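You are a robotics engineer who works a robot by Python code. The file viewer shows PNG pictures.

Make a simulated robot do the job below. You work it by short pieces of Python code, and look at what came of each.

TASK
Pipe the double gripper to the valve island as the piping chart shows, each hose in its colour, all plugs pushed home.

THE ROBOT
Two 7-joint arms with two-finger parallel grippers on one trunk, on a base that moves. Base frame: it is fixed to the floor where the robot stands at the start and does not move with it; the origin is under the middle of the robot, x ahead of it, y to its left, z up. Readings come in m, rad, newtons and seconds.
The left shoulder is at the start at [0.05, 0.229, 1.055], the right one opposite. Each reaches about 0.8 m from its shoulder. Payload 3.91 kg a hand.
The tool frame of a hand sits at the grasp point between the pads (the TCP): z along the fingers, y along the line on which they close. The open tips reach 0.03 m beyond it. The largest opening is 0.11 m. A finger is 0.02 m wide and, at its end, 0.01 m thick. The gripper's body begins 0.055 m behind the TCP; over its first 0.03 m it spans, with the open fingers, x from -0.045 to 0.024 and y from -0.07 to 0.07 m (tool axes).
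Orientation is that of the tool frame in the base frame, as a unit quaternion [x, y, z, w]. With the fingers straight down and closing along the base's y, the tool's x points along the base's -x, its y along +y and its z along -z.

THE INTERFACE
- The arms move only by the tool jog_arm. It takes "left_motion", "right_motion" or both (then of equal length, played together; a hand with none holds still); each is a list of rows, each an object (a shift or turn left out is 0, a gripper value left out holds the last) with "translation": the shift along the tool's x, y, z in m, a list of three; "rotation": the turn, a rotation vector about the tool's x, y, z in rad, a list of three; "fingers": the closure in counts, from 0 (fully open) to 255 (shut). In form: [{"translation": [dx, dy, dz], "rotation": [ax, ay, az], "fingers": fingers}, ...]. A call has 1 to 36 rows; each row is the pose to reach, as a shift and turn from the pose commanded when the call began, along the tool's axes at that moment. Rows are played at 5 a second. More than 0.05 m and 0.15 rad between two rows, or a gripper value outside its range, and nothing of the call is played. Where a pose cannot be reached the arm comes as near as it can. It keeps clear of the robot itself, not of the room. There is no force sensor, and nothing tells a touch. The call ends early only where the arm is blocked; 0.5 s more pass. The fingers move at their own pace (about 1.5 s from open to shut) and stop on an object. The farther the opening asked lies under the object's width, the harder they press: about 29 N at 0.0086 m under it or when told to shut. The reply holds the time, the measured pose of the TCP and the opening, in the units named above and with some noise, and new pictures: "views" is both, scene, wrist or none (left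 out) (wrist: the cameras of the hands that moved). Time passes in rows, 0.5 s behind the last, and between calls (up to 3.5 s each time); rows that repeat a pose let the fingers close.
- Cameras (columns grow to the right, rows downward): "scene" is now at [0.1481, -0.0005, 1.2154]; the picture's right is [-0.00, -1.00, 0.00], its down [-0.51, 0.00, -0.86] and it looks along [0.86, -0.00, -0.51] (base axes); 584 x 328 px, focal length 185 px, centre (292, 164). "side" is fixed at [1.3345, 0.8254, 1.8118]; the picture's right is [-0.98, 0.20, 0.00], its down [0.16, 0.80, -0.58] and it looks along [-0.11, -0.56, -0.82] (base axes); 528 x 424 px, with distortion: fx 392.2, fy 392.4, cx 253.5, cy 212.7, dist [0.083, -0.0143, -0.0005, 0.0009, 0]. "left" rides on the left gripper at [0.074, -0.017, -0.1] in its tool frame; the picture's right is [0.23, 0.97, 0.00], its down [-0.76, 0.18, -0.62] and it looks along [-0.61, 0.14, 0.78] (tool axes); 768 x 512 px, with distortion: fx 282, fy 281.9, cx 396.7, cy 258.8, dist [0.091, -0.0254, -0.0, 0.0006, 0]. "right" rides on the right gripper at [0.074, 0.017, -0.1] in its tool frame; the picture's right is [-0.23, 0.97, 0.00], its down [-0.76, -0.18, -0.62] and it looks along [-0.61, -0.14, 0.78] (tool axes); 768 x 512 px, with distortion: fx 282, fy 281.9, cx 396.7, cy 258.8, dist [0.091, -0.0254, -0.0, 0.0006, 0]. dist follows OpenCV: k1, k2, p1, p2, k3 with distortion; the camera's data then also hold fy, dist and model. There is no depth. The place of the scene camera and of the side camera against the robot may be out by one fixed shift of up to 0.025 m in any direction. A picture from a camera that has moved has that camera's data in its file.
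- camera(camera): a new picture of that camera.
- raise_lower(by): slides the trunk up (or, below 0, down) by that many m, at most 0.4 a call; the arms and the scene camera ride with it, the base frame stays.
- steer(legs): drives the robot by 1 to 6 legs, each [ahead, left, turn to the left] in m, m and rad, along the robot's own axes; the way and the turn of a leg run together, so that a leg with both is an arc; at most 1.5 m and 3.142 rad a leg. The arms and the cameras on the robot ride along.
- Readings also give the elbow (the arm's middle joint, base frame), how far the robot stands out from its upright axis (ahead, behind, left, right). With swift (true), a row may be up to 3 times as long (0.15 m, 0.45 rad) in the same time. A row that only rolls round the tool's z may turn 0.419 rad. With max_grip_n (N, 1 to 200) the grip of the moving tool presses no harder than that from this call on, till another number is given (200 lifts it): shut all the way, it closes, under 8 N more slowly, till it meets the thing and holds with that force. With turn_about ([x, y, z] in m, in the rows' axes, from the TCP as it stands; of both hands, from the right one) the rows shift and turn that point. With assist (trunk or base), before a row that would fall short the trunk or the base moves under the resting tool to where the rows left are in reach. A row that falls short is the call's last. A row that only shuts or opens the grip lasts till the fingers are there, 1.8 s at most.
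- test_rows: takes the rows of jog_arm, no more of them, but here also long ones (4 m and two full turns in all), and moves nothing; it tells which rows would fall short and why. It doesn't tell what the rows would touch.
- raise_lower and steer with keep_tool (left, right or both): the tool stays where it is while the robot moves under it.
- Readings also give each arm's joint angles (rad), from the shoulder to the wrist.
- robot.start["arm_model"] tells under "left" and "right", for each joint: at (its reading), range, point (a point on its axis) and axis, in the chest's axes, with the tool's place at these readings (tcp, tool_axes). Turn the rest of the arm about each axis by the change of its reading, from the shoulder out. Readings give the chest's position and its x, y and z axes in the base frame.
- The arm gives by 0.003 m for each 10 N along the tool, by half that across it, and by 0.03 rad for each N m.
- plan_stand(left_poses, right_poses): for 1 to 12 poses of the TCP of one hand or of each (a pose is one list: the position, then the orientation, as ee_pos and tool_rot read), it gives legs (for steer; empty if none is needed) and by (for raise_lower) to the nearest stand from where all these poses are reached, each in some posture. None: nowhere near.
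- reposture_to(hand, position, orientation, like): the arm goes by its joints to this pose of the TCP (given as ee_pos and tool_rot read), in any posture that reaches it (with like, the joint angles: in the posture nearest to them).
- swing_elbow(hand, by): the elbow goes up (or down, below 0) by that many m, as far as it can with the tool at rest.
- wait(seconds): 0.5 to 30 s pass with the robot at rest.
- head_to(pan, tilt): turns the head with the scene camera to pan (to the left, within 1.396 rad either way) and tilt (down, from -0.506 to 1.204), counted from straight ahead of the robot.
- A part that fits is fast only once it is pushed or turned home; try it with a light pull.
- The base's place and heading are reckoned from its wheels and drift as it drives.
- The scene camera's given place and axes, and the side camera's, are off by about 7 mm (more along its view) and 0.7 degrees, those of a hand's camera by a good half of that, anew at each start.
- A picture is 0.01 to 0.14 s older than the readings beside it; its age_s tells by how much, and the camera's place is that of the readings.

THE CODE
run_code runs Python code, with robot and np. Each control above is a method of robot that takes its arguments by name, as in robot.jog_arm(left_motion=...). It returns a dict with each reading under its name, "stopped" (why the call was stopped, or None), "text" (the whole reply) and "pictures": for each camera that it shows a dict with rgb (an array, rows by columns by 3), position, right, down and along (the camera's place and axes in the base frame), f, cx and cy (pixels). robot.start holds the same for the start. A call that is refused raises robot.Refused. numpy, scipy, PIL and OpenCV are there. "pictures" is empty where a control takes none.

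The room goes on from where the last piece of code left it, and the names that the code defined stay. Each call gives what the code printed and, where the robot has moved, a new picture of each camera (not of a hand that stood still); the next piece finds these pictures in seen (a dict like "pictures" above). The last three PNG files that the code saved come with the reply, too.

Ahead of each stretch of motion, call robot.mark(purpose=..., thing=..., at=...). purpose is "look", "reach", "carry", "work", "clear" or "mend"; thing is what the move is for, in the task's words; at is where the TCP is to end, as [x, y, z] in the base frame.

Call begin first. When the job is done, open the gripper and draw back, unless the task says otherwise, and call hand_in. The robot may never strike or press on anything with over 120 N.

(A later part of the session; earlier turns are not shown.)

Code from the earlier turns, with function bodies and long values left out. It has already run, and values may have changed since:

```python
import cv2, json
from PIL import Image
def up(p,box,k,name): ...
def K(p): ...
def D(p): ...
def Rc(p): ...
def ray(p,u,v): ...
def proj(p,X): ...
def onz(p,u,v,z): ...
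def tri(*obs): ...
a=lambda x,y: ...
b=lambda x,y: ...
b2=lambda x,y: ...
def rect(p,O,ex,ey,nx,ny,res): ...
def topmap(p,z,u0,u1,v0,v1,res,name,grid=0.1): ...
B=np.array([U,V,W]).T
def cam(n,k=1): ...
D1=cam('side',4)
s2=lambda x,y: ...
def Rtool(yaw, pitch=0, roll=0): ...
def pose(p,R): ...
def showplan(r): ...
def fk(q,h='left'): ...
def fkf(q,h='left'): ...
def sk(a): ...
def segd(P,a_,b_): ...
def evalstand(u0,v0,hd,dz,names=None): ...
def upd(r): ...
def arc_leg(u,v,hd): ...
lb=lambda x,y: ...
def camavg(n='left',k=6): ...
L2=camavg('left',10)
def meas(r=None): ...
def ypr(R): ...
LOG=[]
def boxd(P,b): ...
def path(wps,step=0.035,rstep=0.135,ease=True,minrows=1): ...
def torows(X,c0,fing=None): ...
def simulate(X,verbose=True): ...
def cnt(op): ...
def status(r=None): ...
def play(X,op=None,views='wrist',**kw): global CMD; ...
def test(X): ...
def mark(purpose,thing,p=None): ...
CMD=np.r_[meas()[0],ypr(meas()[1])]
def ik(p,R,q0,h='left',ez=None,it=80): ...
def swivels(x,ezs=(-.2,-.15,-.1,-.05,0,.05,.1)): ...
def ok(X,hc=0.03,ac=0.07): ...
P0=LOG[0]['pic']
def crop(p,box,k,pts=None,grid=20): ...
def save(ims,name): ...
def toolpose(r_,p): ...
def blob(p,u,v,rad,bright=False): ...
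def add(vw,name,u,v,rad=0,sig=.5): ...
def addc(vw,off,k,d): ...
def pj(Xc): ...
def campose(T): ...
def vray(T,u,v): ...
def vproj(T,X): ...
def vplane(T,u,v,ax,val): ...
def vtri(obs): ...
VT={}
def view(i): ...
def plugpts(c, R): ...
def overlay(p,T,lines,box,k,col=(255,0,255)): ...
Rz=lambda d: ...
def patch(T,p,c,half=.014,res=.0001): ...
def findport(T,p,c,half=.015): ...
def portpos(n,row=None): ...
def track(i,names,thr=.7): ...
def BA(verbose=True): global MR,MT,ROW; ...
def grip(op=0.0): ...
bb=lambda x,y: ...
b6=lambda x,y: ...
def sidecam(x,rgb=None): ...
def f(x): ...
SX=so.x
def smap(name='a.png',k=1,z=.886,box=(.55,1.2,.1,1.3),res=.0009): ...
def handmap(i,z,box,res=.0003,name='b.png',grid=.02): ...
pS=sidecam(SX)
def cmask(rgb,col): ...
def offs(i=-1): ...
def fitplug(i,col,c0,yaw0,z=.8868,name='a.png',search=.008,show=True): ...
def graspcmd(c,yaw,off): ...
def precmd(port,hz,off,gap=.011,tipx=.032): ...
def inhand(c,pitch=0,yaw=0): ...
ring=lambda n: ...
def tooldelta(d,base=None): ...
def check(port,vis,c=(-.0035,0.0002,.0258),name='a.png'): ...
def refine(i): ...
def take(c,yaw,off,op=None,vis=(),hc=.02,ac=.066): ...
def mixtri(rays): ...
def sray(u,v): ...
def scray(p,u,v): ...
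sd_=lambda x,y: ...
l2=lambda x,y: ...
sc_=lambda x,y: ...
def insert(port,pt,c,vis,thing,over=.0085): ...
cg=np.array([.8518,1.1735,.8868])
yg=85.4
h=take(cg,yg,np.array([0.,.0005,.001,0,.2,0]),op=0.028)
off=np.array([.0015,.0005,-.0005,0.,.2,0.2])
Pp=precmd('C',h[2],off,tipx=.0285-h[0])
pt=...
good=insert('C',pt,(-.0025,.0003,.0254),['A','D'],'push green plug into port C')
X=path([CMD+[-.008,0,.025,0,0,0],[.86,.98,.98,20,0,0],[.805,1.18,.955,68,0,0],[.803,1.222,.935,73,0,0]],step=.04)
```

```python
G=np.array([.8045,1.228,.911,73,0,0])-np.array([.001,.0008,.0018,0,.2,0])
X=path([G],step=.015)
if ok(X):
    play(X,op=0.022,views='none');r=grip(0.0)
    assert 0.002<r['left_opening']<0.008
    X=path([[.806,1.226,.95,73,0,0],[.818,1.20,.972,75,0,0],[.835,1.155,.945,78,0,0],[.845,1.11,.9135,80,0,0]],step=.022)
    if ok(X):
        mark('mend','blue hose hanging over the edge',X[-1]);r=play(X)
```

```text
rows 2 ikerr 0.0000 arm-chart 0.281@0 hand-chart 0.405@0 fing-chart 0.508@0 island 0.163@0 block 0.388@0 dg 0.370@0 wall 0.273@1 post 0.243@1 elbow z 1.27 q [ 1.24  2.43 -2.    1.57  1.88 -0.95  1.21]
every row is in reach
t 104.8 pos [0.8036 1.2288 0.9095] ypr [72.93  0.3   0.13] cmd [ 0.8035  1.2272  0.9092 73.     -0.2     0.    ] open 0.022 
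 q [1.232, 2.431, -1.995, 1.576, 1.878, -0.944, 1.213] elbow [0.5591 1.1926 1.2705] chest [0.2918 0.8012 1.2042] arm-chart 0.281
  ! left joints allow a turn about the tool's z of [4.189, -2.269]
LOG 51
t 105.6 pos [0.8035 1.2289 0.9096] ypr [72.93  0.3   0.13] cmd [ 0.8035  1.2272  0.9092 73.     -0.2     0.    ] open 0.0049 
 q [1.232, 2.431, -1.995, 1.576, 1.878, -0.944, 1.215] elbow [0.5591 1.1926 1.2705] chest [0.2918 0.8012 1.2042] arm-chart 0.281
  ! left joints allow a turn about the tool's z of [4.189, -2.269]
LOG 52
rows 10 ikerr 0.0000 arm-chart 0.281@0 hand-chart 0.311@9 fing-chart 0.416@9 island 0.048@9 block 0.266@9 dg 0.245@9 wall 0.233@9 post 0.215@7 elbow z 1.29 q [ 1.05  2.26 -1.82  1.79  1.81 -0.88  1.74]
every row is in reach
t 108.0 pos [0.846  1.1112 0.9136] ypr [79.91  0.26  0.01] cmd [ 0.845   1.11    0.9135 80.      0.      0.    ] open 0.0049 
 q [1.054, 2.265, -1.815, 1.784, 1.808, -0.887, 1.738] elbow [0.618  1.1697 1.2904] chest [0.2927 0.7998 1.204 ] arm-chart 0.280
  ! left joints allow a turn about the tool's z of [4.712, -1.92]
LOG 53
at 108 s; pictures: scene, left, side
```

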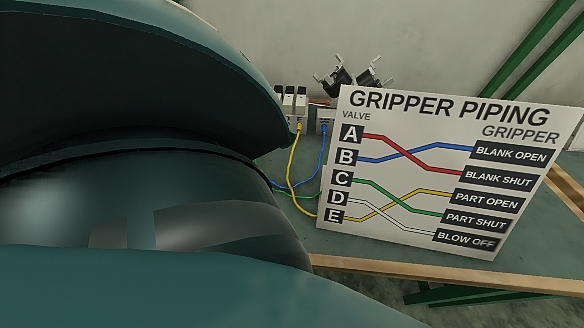

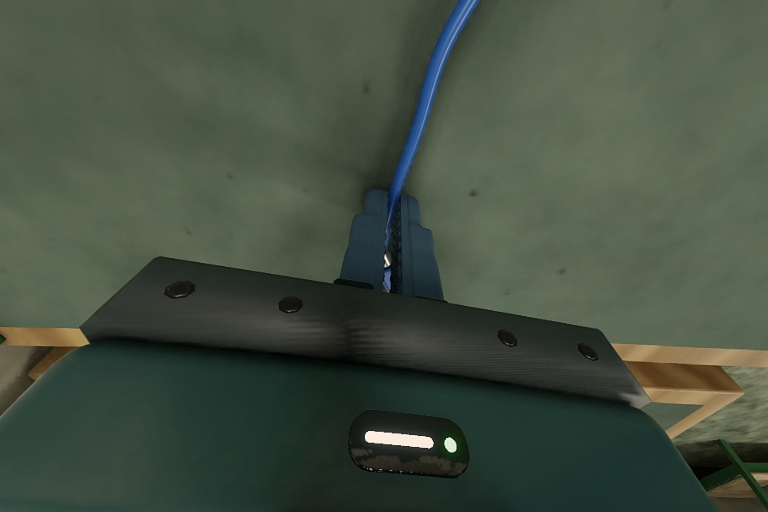

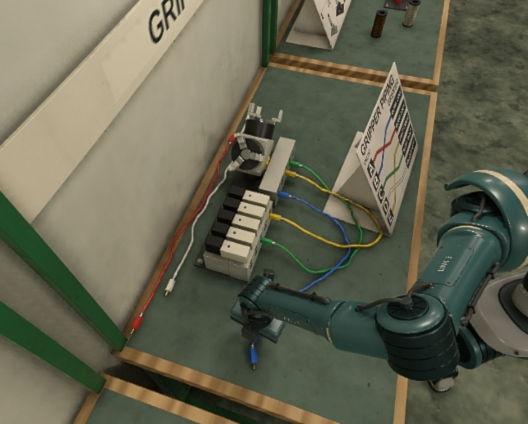

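```python
r=grip(0.032)
p_=sidecam(SX,cam('side',2)['rgb']);topmap(p_,.887,.75,.95,1.05,1.27,.0003,'a.png',grid=.02)
save(crop(LOG[-1]['pic'],(330,130,450,300),6),'b.png')
```

```text
t 108.8 pos [0.8459 1.1111 0.9135] ypr [79.91  0.21 -0.1 ] cmd [ 0.845   1.11    0.9135 80.      0.      0.    ] open 0.032 
 q [1.054, 2.265, -1.815, 1.784, 1.808, -0.887, 1.738] elbow [0.618  1.1697 1.2904] chest [0.2927 0.7998 1.204 ] arm-chart 0.280
  ! left joints allow a turn about the tool's z of [4.712, -1.92]
LOG 54
at 109 s; pictures: scene, left, side, a.png, b.png
```

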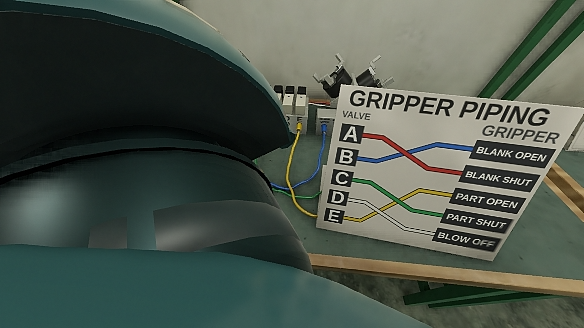

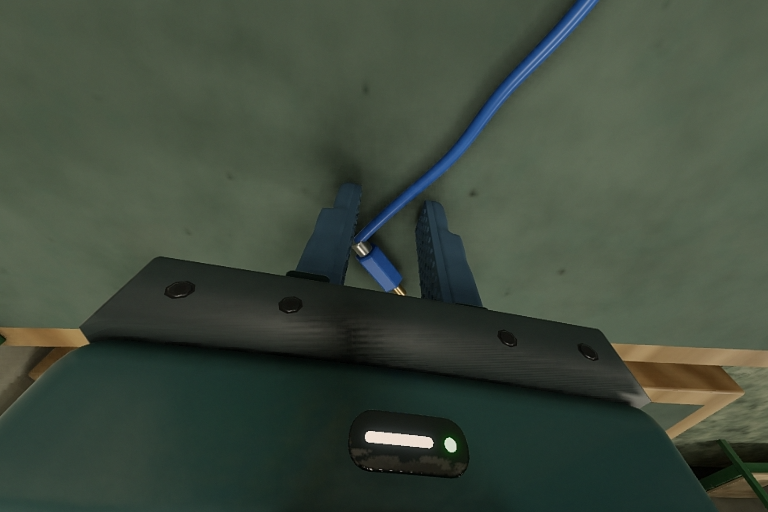

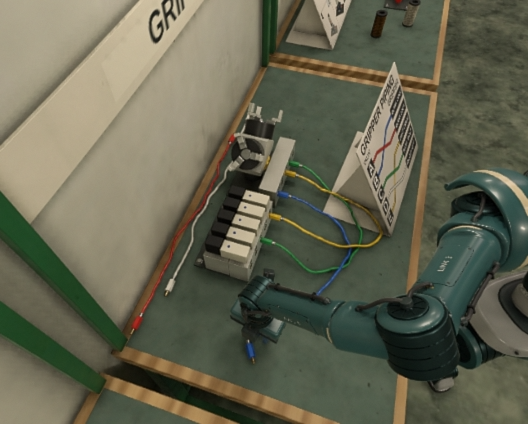

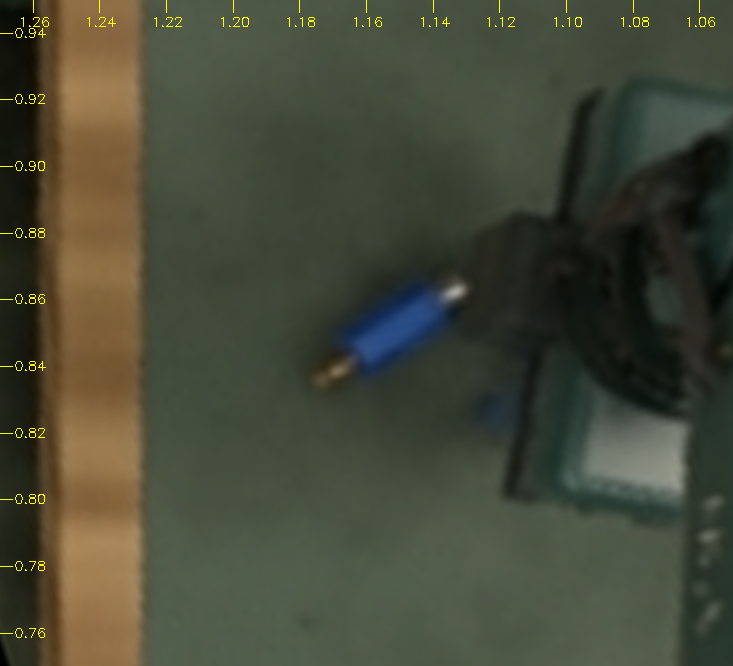

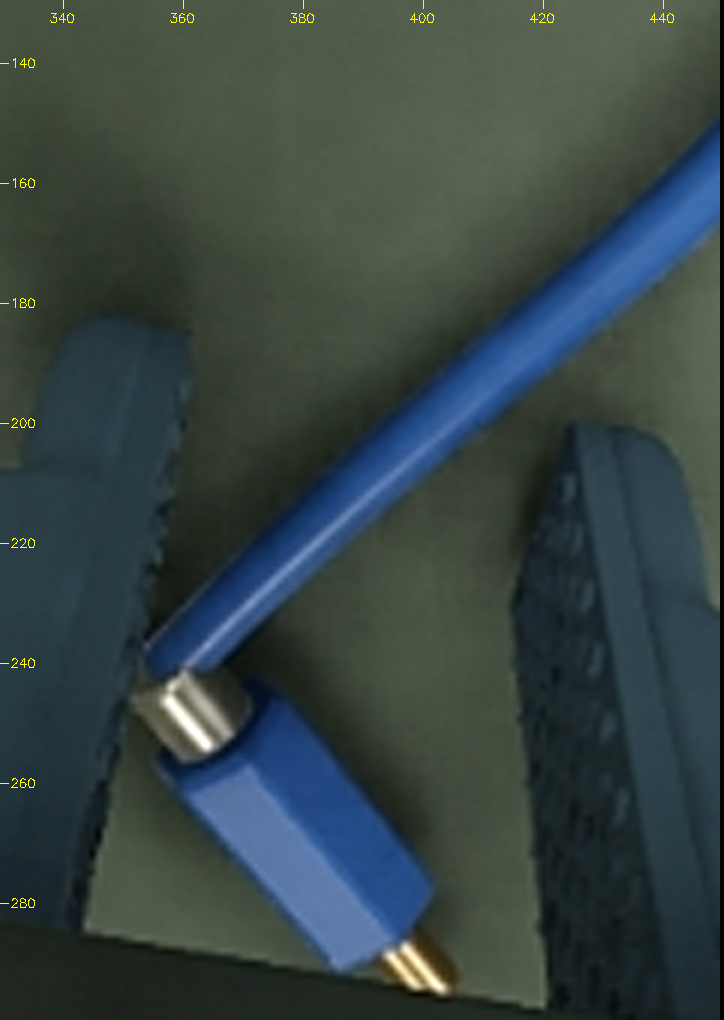

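```python
cb,yb=fitplug(len(LOG)-1,'blue',(.852,1.150),120,show=False)
X=path([CMD+[0,.003,.02,3,0,0],[cb[0]+.001,cb[1]-.004,.936,yb,0,0]],step=.025)
if ok(X):
    mark('reach','blue hose plug',[cb[0],cb[1],.912]);r=play(X,op=0.032)
    cb,yb=fitplug(len(LOG)-1,'blue',cb,yb);print(offs())
```

```text
blue plug [0.851  1.1492 0.8868] yaw 124.8 fit 0.91
rows 8 ikerr 0.0000 arm-chart 0.280@0 hand-chart 0.310@0 fing-chart 0.415@0 island 0.050@1 block 0.269@0 dg 0.246@0 wall 0.208@7 post 0.201@7 elbow z 1.31 q [ 0.99  2.3  -1.79  1.69  1.95 -0.9   2.34]
every row is in reach
t 110.8 pos [0.8529 1.1459 0.9351] ypr [125.09  -0.1   -0.4 ] cmd [  0.852    1.1452   0.936  124.7937   0.       0.    ] open 0.032 
 q [0.988, 2.299, -1.785, 1.695, 1.946, -0.897, 2.356] elbow [0.6127 1.1684 1.3064] chest [0.2929 0.8018 1.2044] arm-chart 0.281
  ! left joints allow a turn about the tool's z of [5.411, -1.222]
LOG 55
blue plug [0.8514 1.1503 0.8868] yaw 124.8 fit 0.91
[ 0.001   0.0008 -0.0005  0.3255 -0.0487 -0.4209]
at 111 s; pictures: scene, left, side, a.png
```

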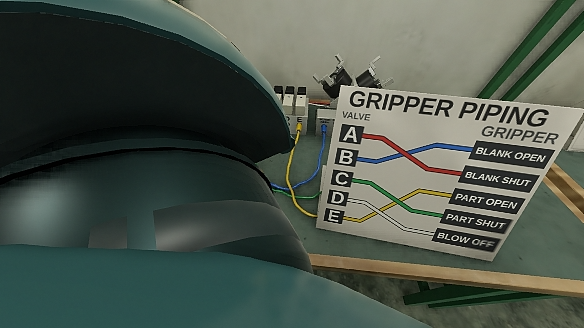

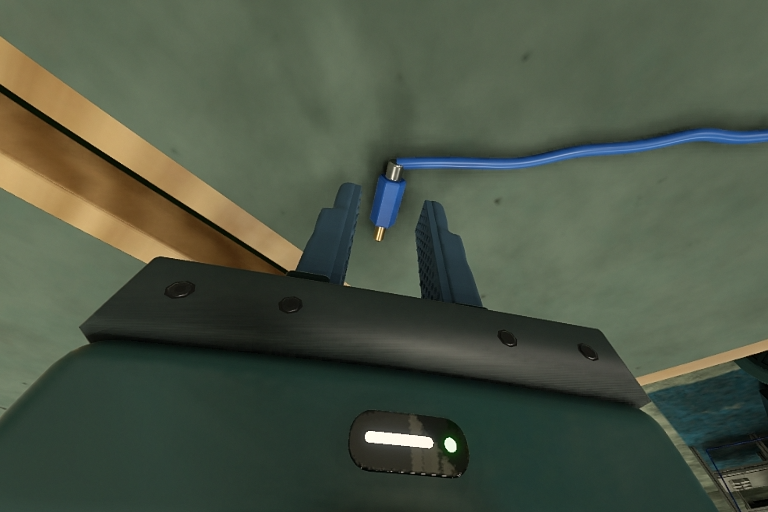

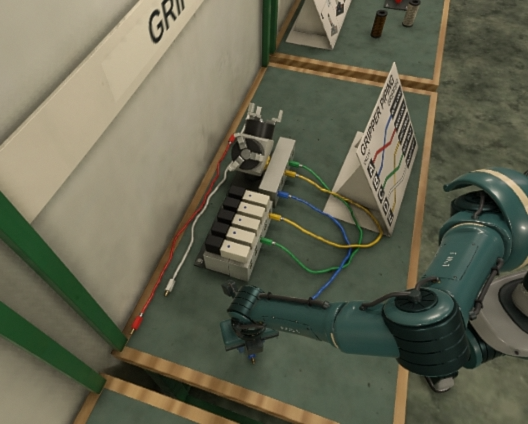

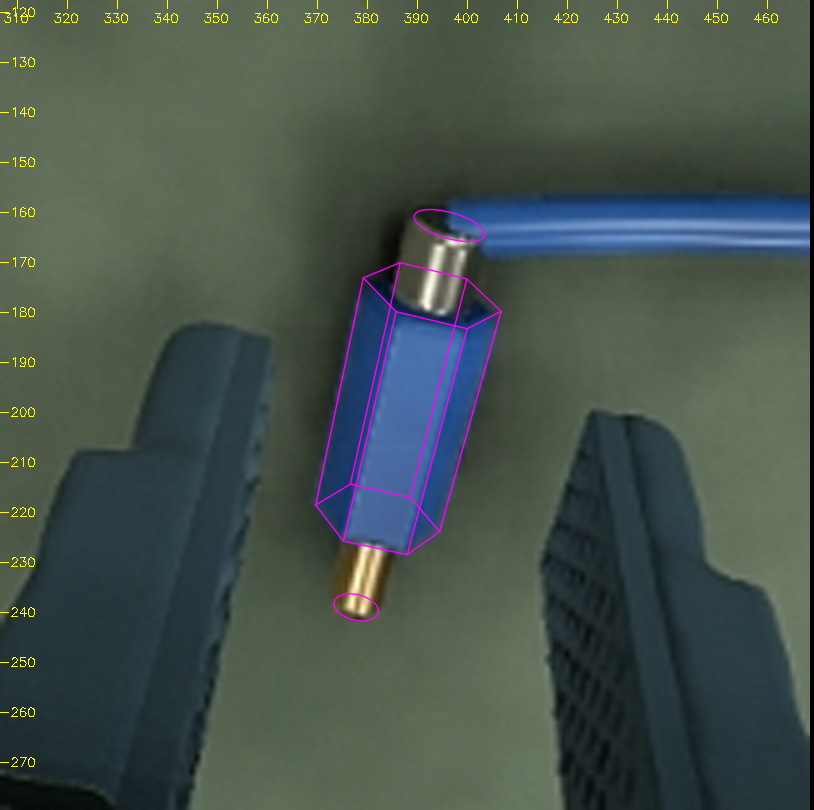

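```python
h=take(np.array([.8512,1.150,.8868]),124.8,np.array([.001,.0008,.0003,.3,0,-.2]),op=0.028)
off=np.array([.0008,.0005,.0002,-0.1,.1,0.2])
Pp=precmd('B',h[2],off,tipx=.0285-h[0]);print(Pp)
X=path([[.848,1.138,.935,110,0,0],[.83,1.06,.958,50,0,0],[.83,.97,.962,8,0,0],[.845,.935,.955,0,0,0],[.858,.927,.95,0,0,0],Pp],step=.03)
if ok(X):
    mark('carry','blue hose plug to port B',Pp);r=play(X)
    pt=check('B',['D','A'],c=(h[0],0,h[2]))
    p_=smap('b.png')
```

```text
rows 2 ikerr 0.0000 arm-chart 0.281@0 hand-chart 0.373@0 fing-chart 0.450@0 island 0.072@1 block 0.317@1 dg 0.289@0 wall 0.208@1 post 0.200@1 elbow z 1.29 q [ 1.02  2.25 -1.86  1.67  1.94 -0.85  2.34]
every row is in reach
t 111.7 pos [0.8528 1.1473 0.9119] ypr [124.61   0.25   0.07] cmd [  0.8519   1.1467   0.9115 124.5      0.       0.2   ] open 0.0281 
 q [1.012, 2.246, -1.857, 1.66, 1.944, -0.85, 2.344] elbow [0.6249 1.1676 1.2944] chest [0.2928 0.8017 1.2044] arm-chart 0.281
  ! left joints allow a turn about the tool's z of [5.411, -1.222]
LOG 56
t 112.5 pos [0.8529 1.1474 0.9119] ypr [124.77   0.17   0.15] cmd [  0.8519   1.1467   0.9115 124.5      0.       0.2   ] open 0.0149 
 q [1.012, 2.248, -1.857, 1.66, 1.944, -0.848, 2.344] elbow [0.6245 1.1678 1.2947] chest [0.2929 0.8018 1.2044] arm-chart 0.281
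  ! left joints allow a turn about the tool's z of [5.411, -1.222]
LOG 57
plug in hand [-0.0035 -0.0007  0.0253] pitch 0.10925635530807401
[ 0.8682  0.9253  0.9466  0.5773 -0.1    -0.2   ]
rows 19 ikerr 0.0000 arm-chart 0.229@17 hand-chart 0.166@17 fing-chart 0.259@16 island 0.011@18 block 0.128@18 dg 0.099@18 wall 0.213@0 post 0.202@0 elbow z 1.26 q [ 1.01  1.98 -1.44  1.98  1.63 -1.13  0.96]
every row is in reach
t 116.7 pos [0.8681 0.9261 0.947 ] ypr [ 0.43 -0.    0.  ] cmd [ 0.8682  0.9253  0.9466  0.5773 -0.1    -0.2   ] open 0.0149 
 q [1.004, 1.983, -1.436, 1.977, 1.625, -1.127, 0.956] elbow [0.6949 1.1357 1.2635] chest [0.293  0.8019 1.2044] arm-chart 0.235
  ! left joints allow a turn about the tool's z of [3.84, -1.92]
LOG 58
D 0.94 [-1.  -0.9]; A low 0.3

port in tool [-0.0431  0.0002  0.0247] off [ 0.0007  0.0004 -0.0005 -0.1119  0.1084  0.1881] shoulder gap 24.9 mm
at 117 s; pictures: scene, left, side, a.png, b.png
```

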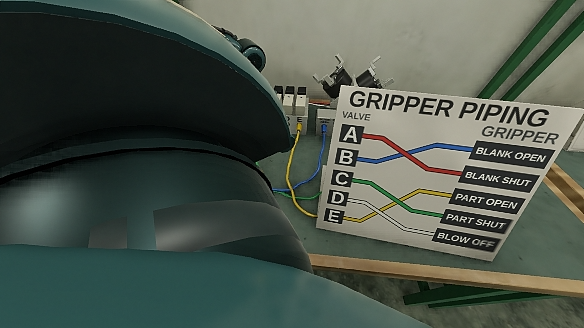

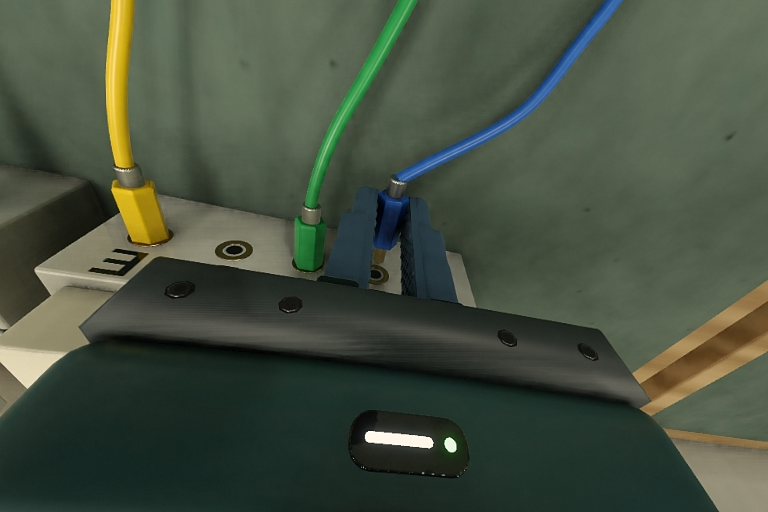

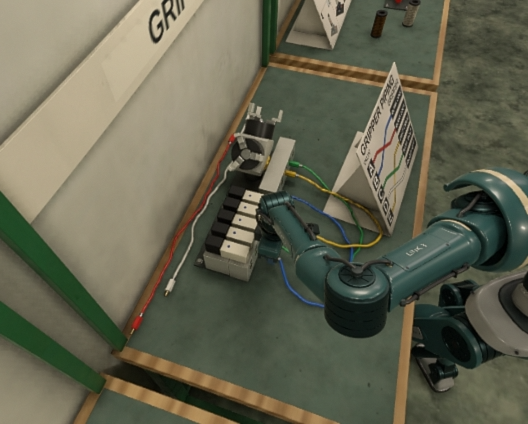

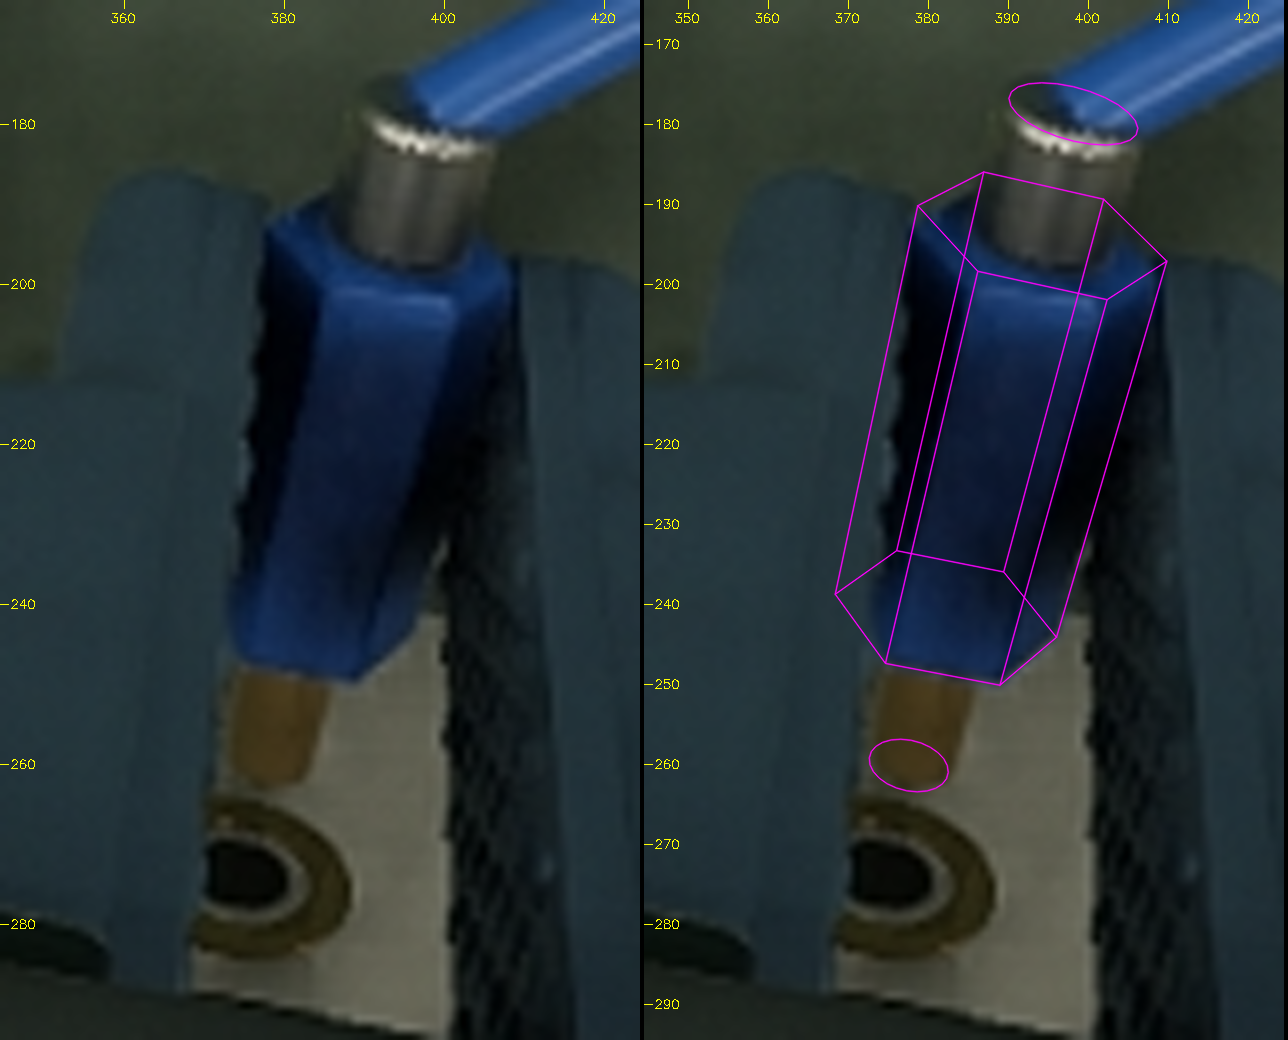

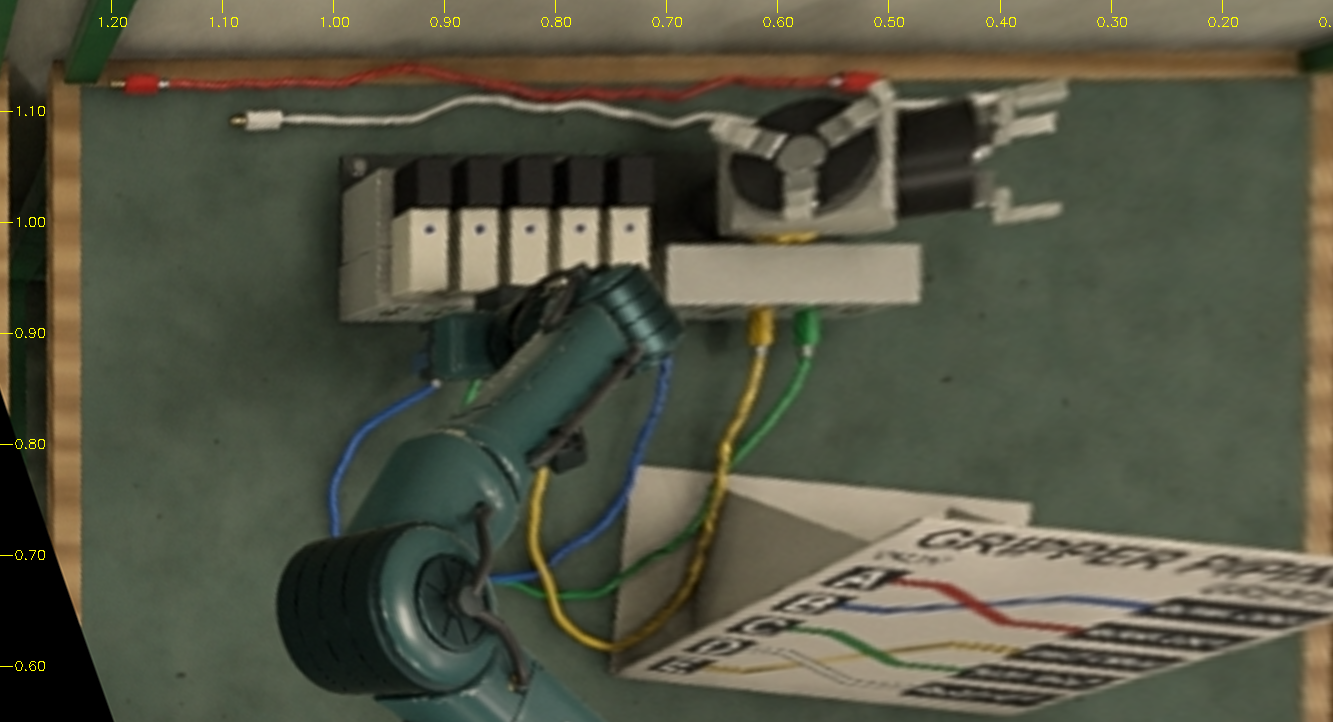

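```python
good=insert('B',pt,(-.0035,.0001,.0251),['D'],'push blue plug into port B')
if good:
    mark('clear','blue hose plug',CMD+[0,0,.03,0,0,0]);r=grip(0.027)
```

```text
t 118.3 pos [0.8945 0.9276 0.9466] ypr [ 0.32 -1.08  0.07] cmd [ 0.9014  0.9257  0.9469  0.5773 -0.1    -0.2   ] open 0.0149 
 q [1.004, 1.92, -1.412, 1.848, 1.67, -1.171, 0.876] elbow [0.7049 1.1249 1.2551] chest [0.2891 0.8004 1.2044] arm-chart 0.251
  ! left joints allow a turn about the tool's z of [3.84, -2.094]
LOG 59
D 0.93 [ 0.6 -0.3]; 
port in tool [-0.018   0.0002  0.0246] off [-0.007   0.0001 -0.0006 -0.285  -0.9231  0.2724] shoulder gap -0.2 mm
t 119.0 pos [0.894  0.9276 0.9461] ypr [ 0.43 -0.    0.  ] cmd [ 0.8909  0.9256  0.947   0.5773 -0.1    -0.2   ] open 0.0149 
 q [1.0, 1.936, -1.412, 1.88, 1.649, -1.15, 0.901] elbow [0.7057 1.1279 1.2572] chest [0.293  0.8013 1.2049] arm-chart 0.249
  ! left joints allow a turn about the tool's z of [3.84, -2.094]
LOG 60
D 0.93 [1.6 0.5]; 
port in tool [-0.018   0.0003  0.0243] off [ 0.0031  0.0001 -0.0013 -0.1252  0.1374  0.2146] shoulder gap -0.2 mm
moved under pull -0.09 mm; lag push -7.7 pull 2.4
t 119.6 pos [0.8915 0.9247 0.9473] ypr [ 0.43 -0.    0.  ] cmd [ 0.8909  0.9256  0.947   0.5773 -0.1    -0.2   ] open 0.0269 
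 q [1.0, 1.937, -1.414, 1.883, 1.648, -1.148, 0.904] elbow [0.7033 1.1284 1.2575] chest [0.2909 0.8016 1.2049] arm-chart 0.247
  ! left joints allow a turn about the tool's z of [3.84, -2.094]
LOG 61
at 120 s; pictures: scene, left, side, a.png, b.png
```

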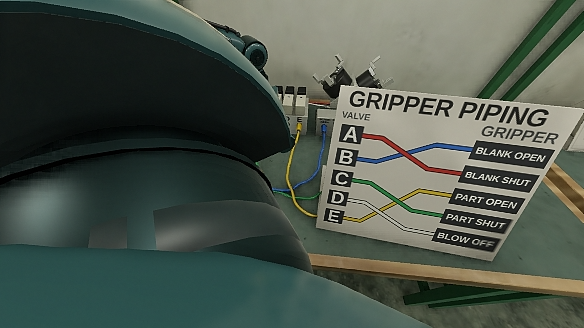

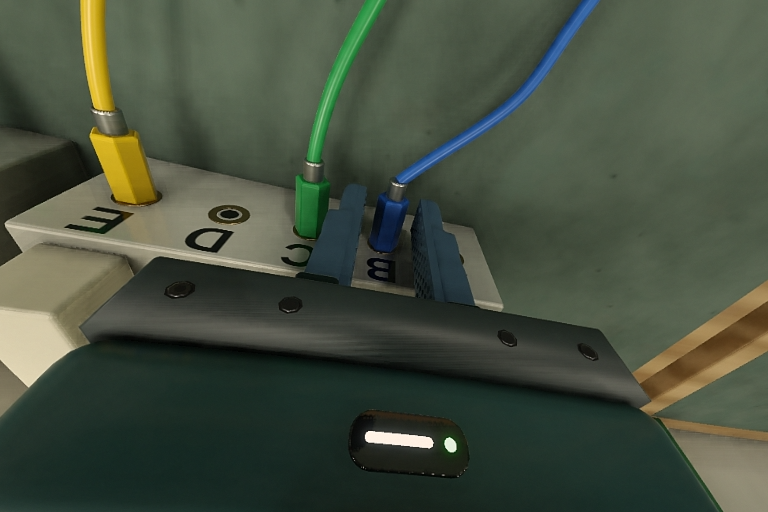

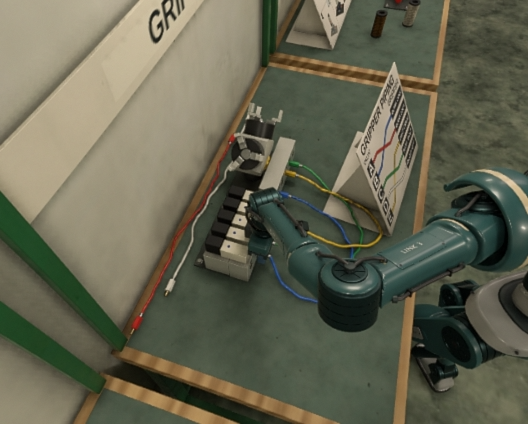

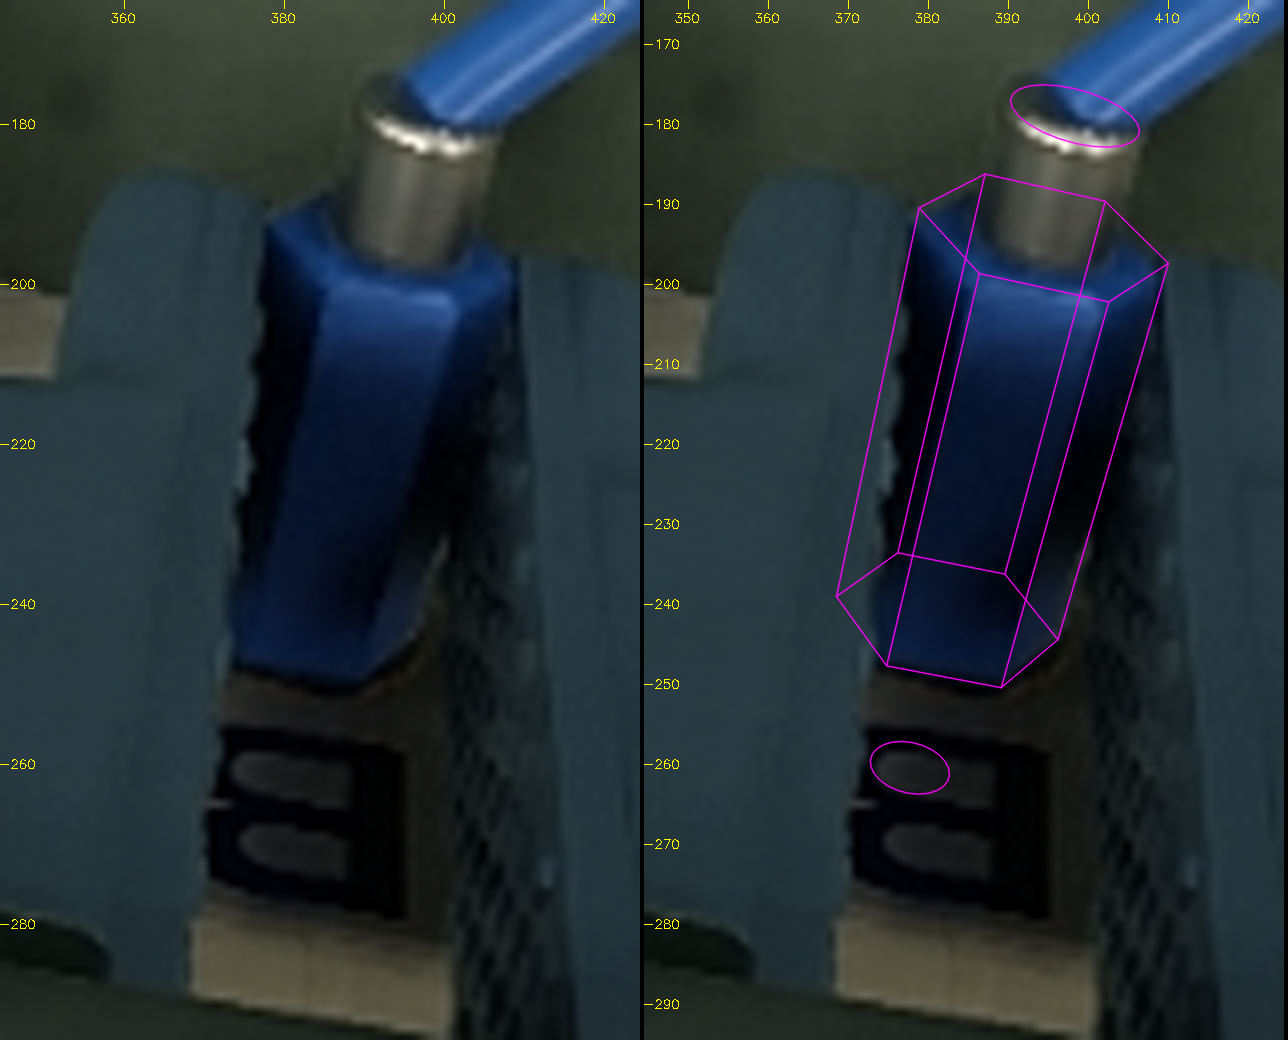

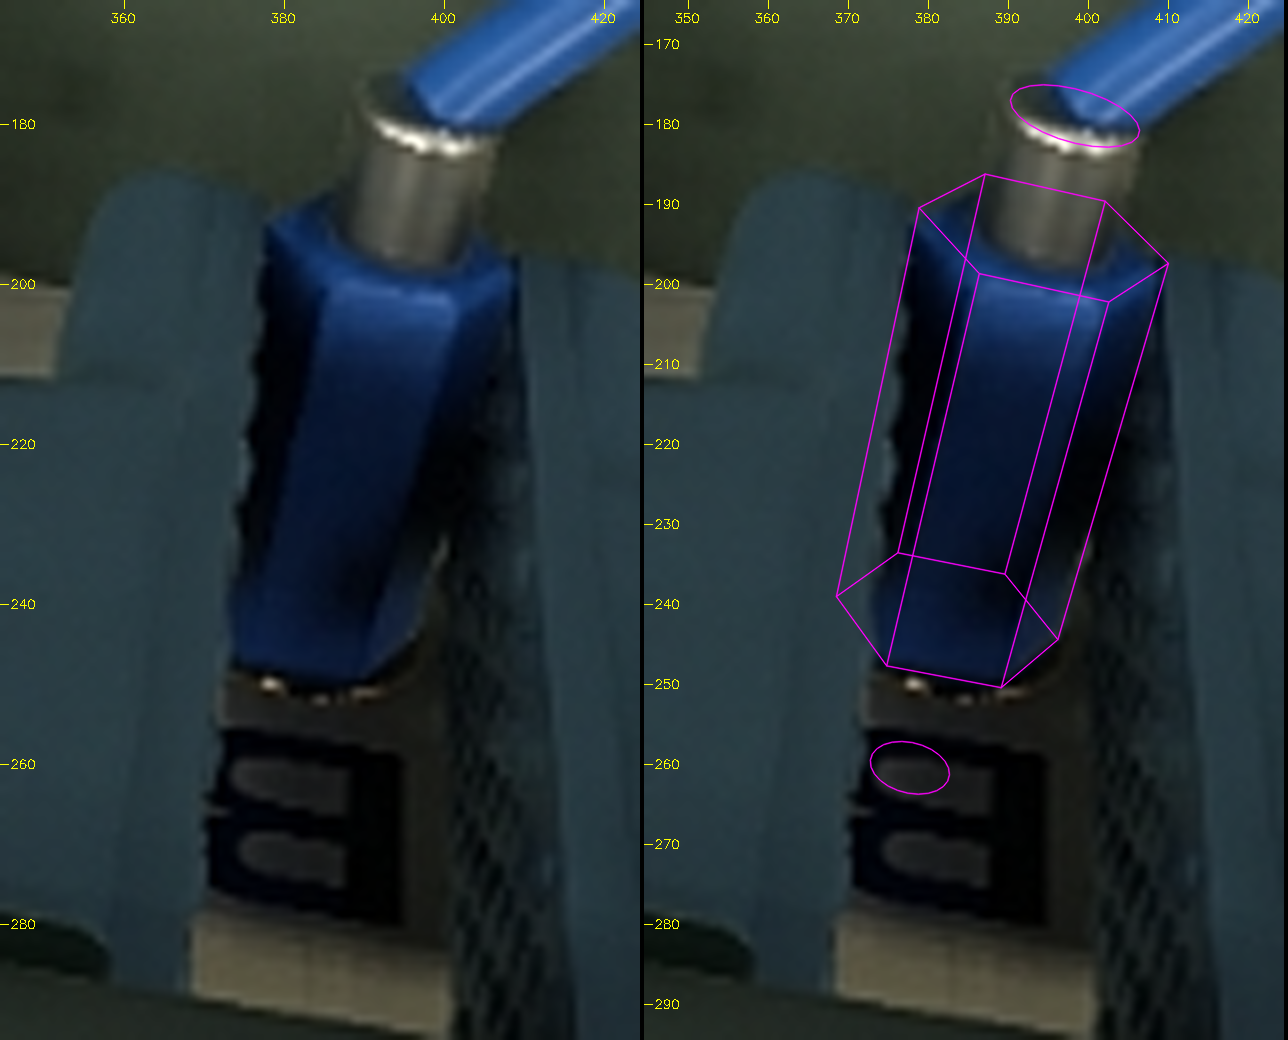

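```python
def wallrect(src,u,v0,v1,z0,z1,res=.002):
    vv,zz=np.meshgrid(np.arange(v1,v0,-res),np.arange(z1,z0,-res));X_=np.stack([np.full(vv.shape,u),vv,zz],-1)
    if src[0]=='hand':
        o,R=campose(src[1]);Xc=(X_-o)@R;uv=pj(Xc);uv[np.hypot(Xc[...,0],Xc[...,1])>1.7*Xc[...,2]]=-10;im=src[2]
    else:
        uv=proj(src[1],X_.reshape(-1,3)@B.T).reshape(vv.shape+(2,));im=src[1]['rgb']
    uv=uv.astype(np.float32);return cv2.remap(im,uv[...,0],uv[...,1],cv2.INTER_CUBIC)
def enh(im):
    g_=im.astype(np.float32).mean(2);g2=cv2.GaussianBlur(g_,(0,0),1.5)/(cv2.GaussianBlur(g_,(0,0),12)+1)
    return np.repeat(np.clip(128+(g2-1)*2500,0,255).astype(np.uint8)[...,None],3,2)
srcs=[('side',sidecam(SX,D1['rgb'])),('hand',VT['L2'],L2['rgb']),('hand',VT[0],P0['rgb'])]
ims=[wallrect(s_,1.16,.3,1.35,.8,1.35) for s_ in srcs]
Image.fromarray(np.vstack([np.hstack([im,enh(im)]) for im in ims])).save('a.png')
save([crop(LOG[5]['pic'],(0,130,200,380),4),crop(LOG[36]['pic'],(0,140,200,390),4)],'b.png')
up(D1,(80,320,240,424),8,'c.png')
```

```text
at 120 s; pictures: a.png, b.png, c.png
```

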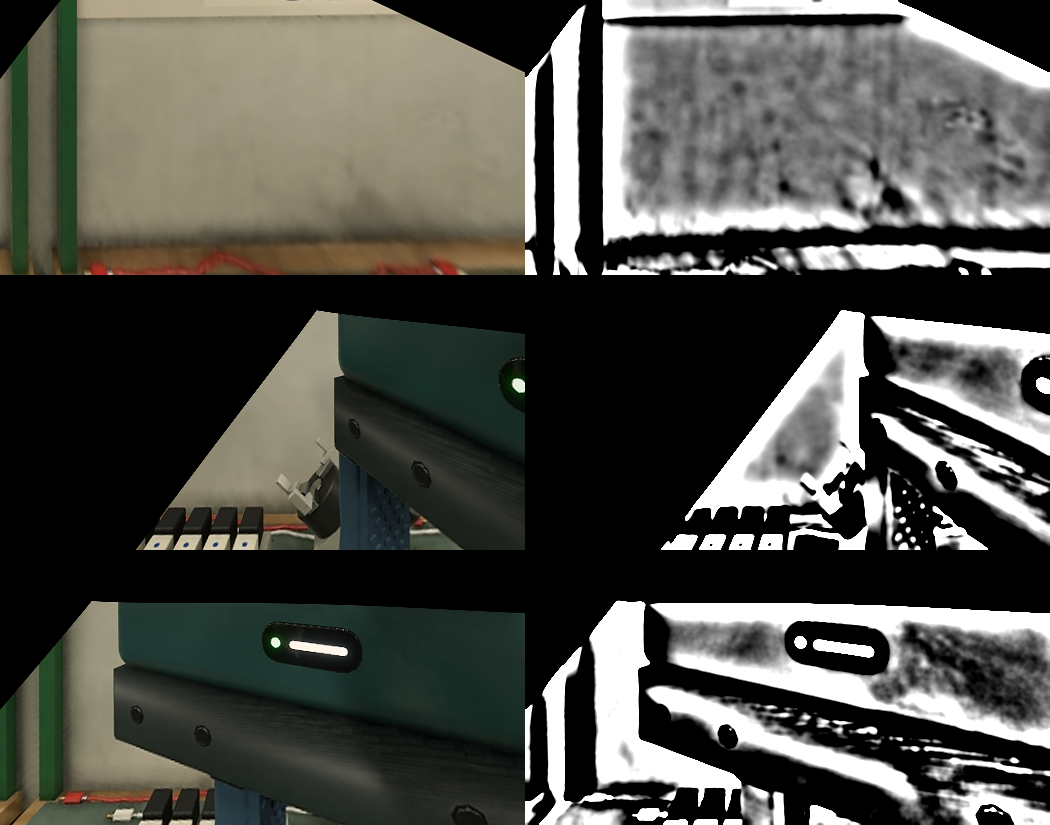

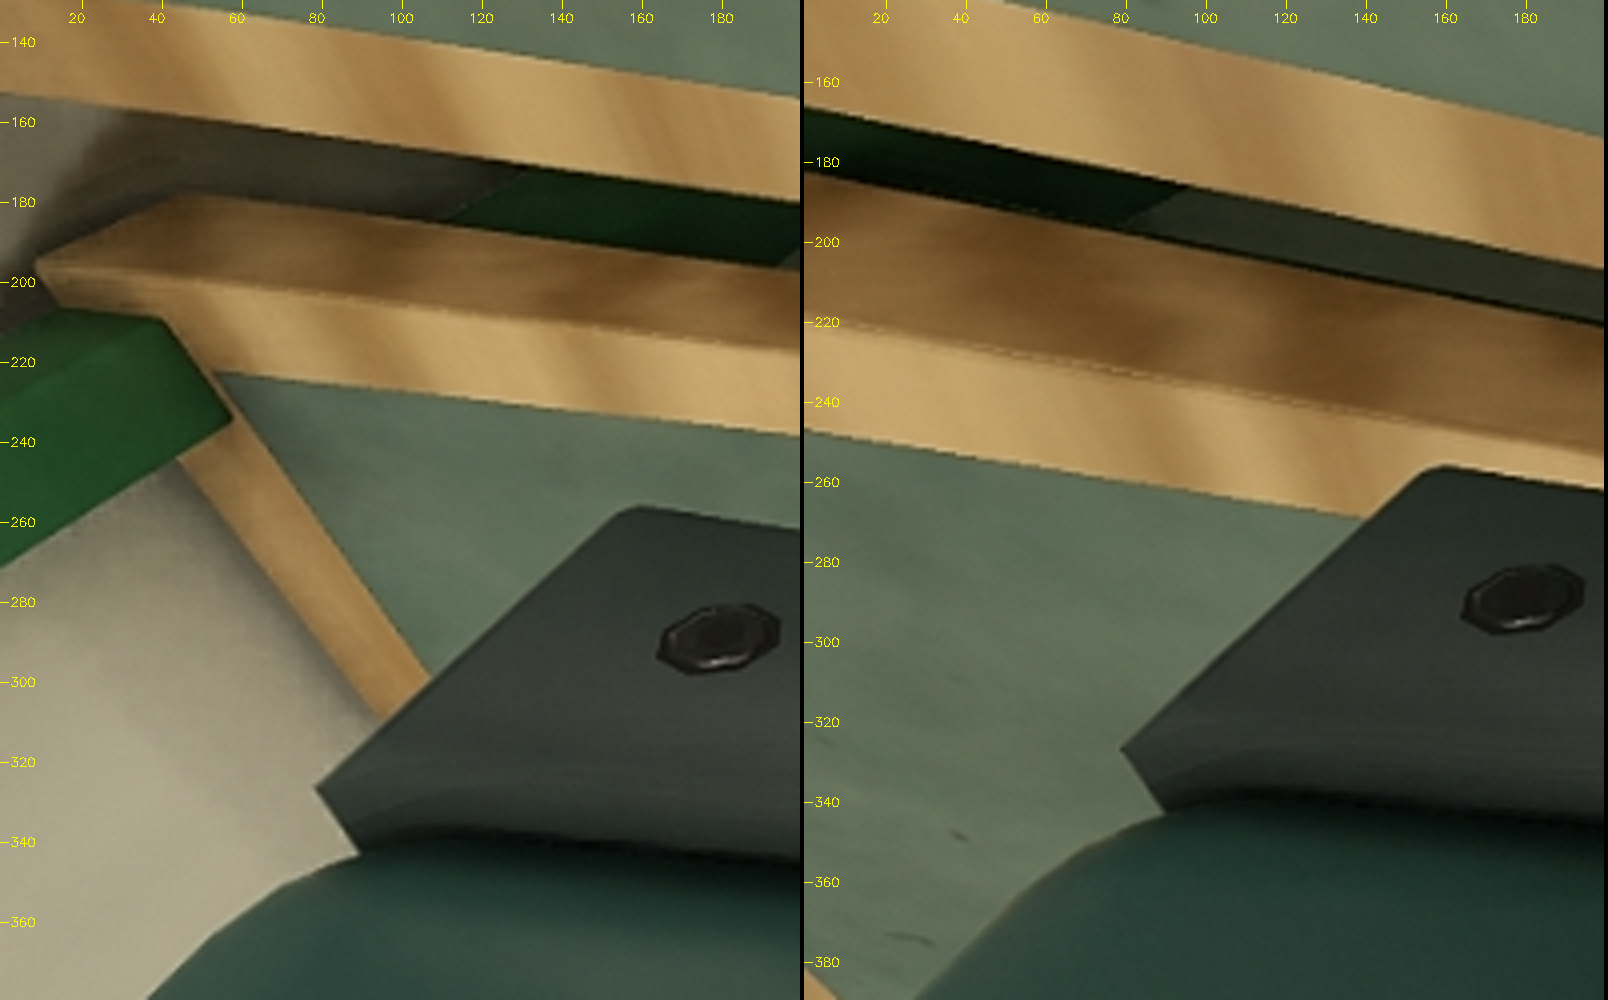

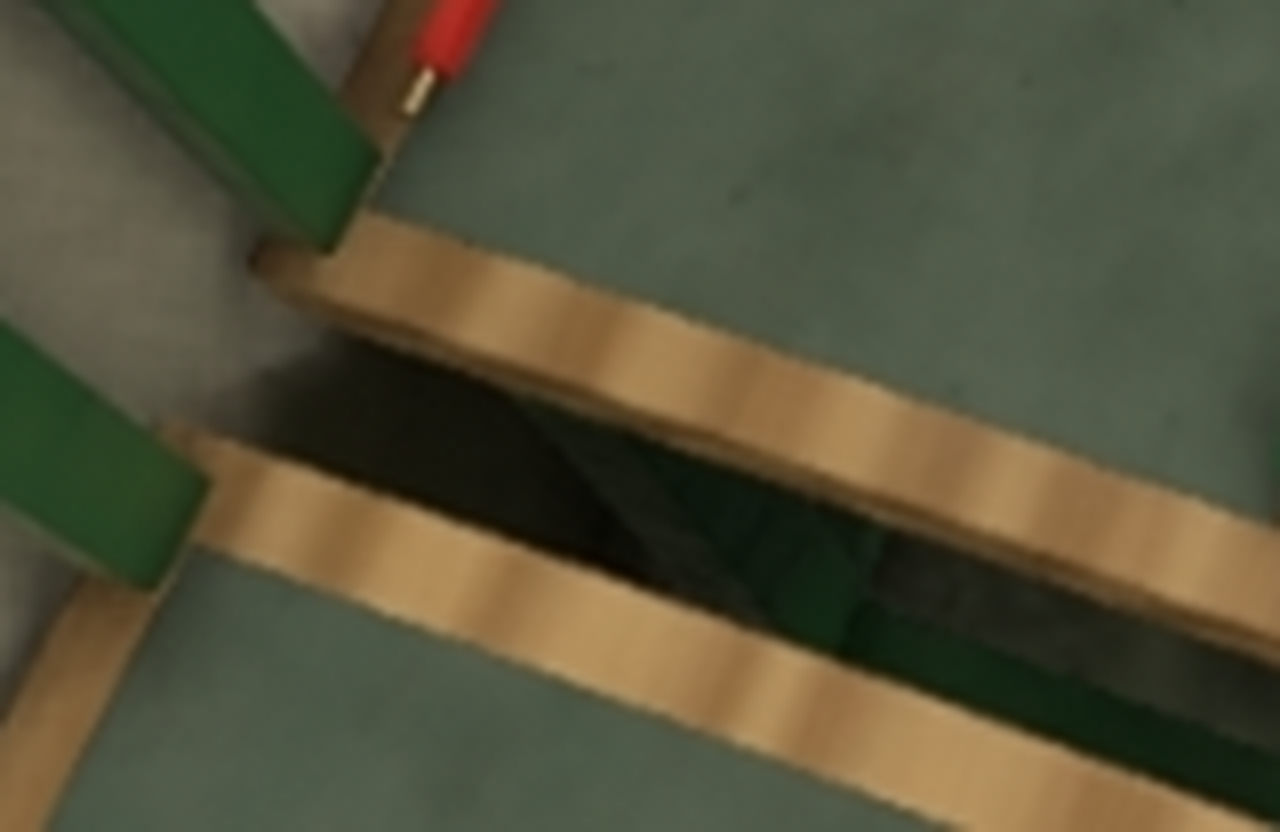

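```python
def darkc(im,x,y,r=6):
    g_=im.astype(np.float32).mean(2);g2=cv2.GaussianBlur(g_,(0,0),2)/(cv2.GaussianBlur(g_,(0,0),8)+1);sub=g2[y-r:y+r+1,x-r:x+r+1];w=np.clip(np.percentile(sub,25)-sub,0,None)
    yy,xx=np.mgrid[-r:r+1,-r:r+1];return x+(w*xx).sum()/w.sum(),y+(w*yy).sum()/w.sum()
rays=[]
for im,(x,y),o in [(ims[0],(258,187),pS['position']@B),(ims[1],(256,183),campose(VT['L2'])[0])]:
    x,y=darkc(im,x,y);X_=np.array([1.16,1.35-x*.002,1.35-y*.002]);d=X_-o;rays.append((o,d/np.linalg.norm(d)));print(X_)
print(mixtri(rays))
T5=view(5)[0]
print('neighbour bench back corner',vplane(T5,35/4-.5,130+265/4-.5,2,.88),'back edge',vplane(T5,380/4-.5,130+718/4-.5,2,.88),'post',vplane(T5,232/4-.5,130+420/4-.5,2,.88))
cw,yw=fitplug(0,'white',(1.091,1.064),90,show=False);cr,yr=fitplug(0,'red',(1.124,1.173),90,show=False)
handmap(0,.88,(1.0,1.2,.95,1.3),res=.0003,name='a.png')
p_=sidecam(SX,cam('side',4)['rgb']);topmap(p_,.883,1.0,1.2,.95,1.3,.0003,'b.png',grid=.02)
```

```text
[1.16   0.8329 0.9774]
[1.16   0.8384 0.9813]
(array([1.1567, 0.8374, 0.9836]), [0.0002, 0.0002])
neighbour bench back corner [1.1459 1.2939 0.88  ] back edge [1.1453 1.4469 0.88  ] post [1.1271 1.3331 0.88  ]
white plug [1.0933 1.0656 0.8868] yaw 89.6 fit 0.76
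red plug [1.125  1.1748 0.8868] yaw 87.6 fit 0.86
at 120 s; pictures: a.png, b.png
```

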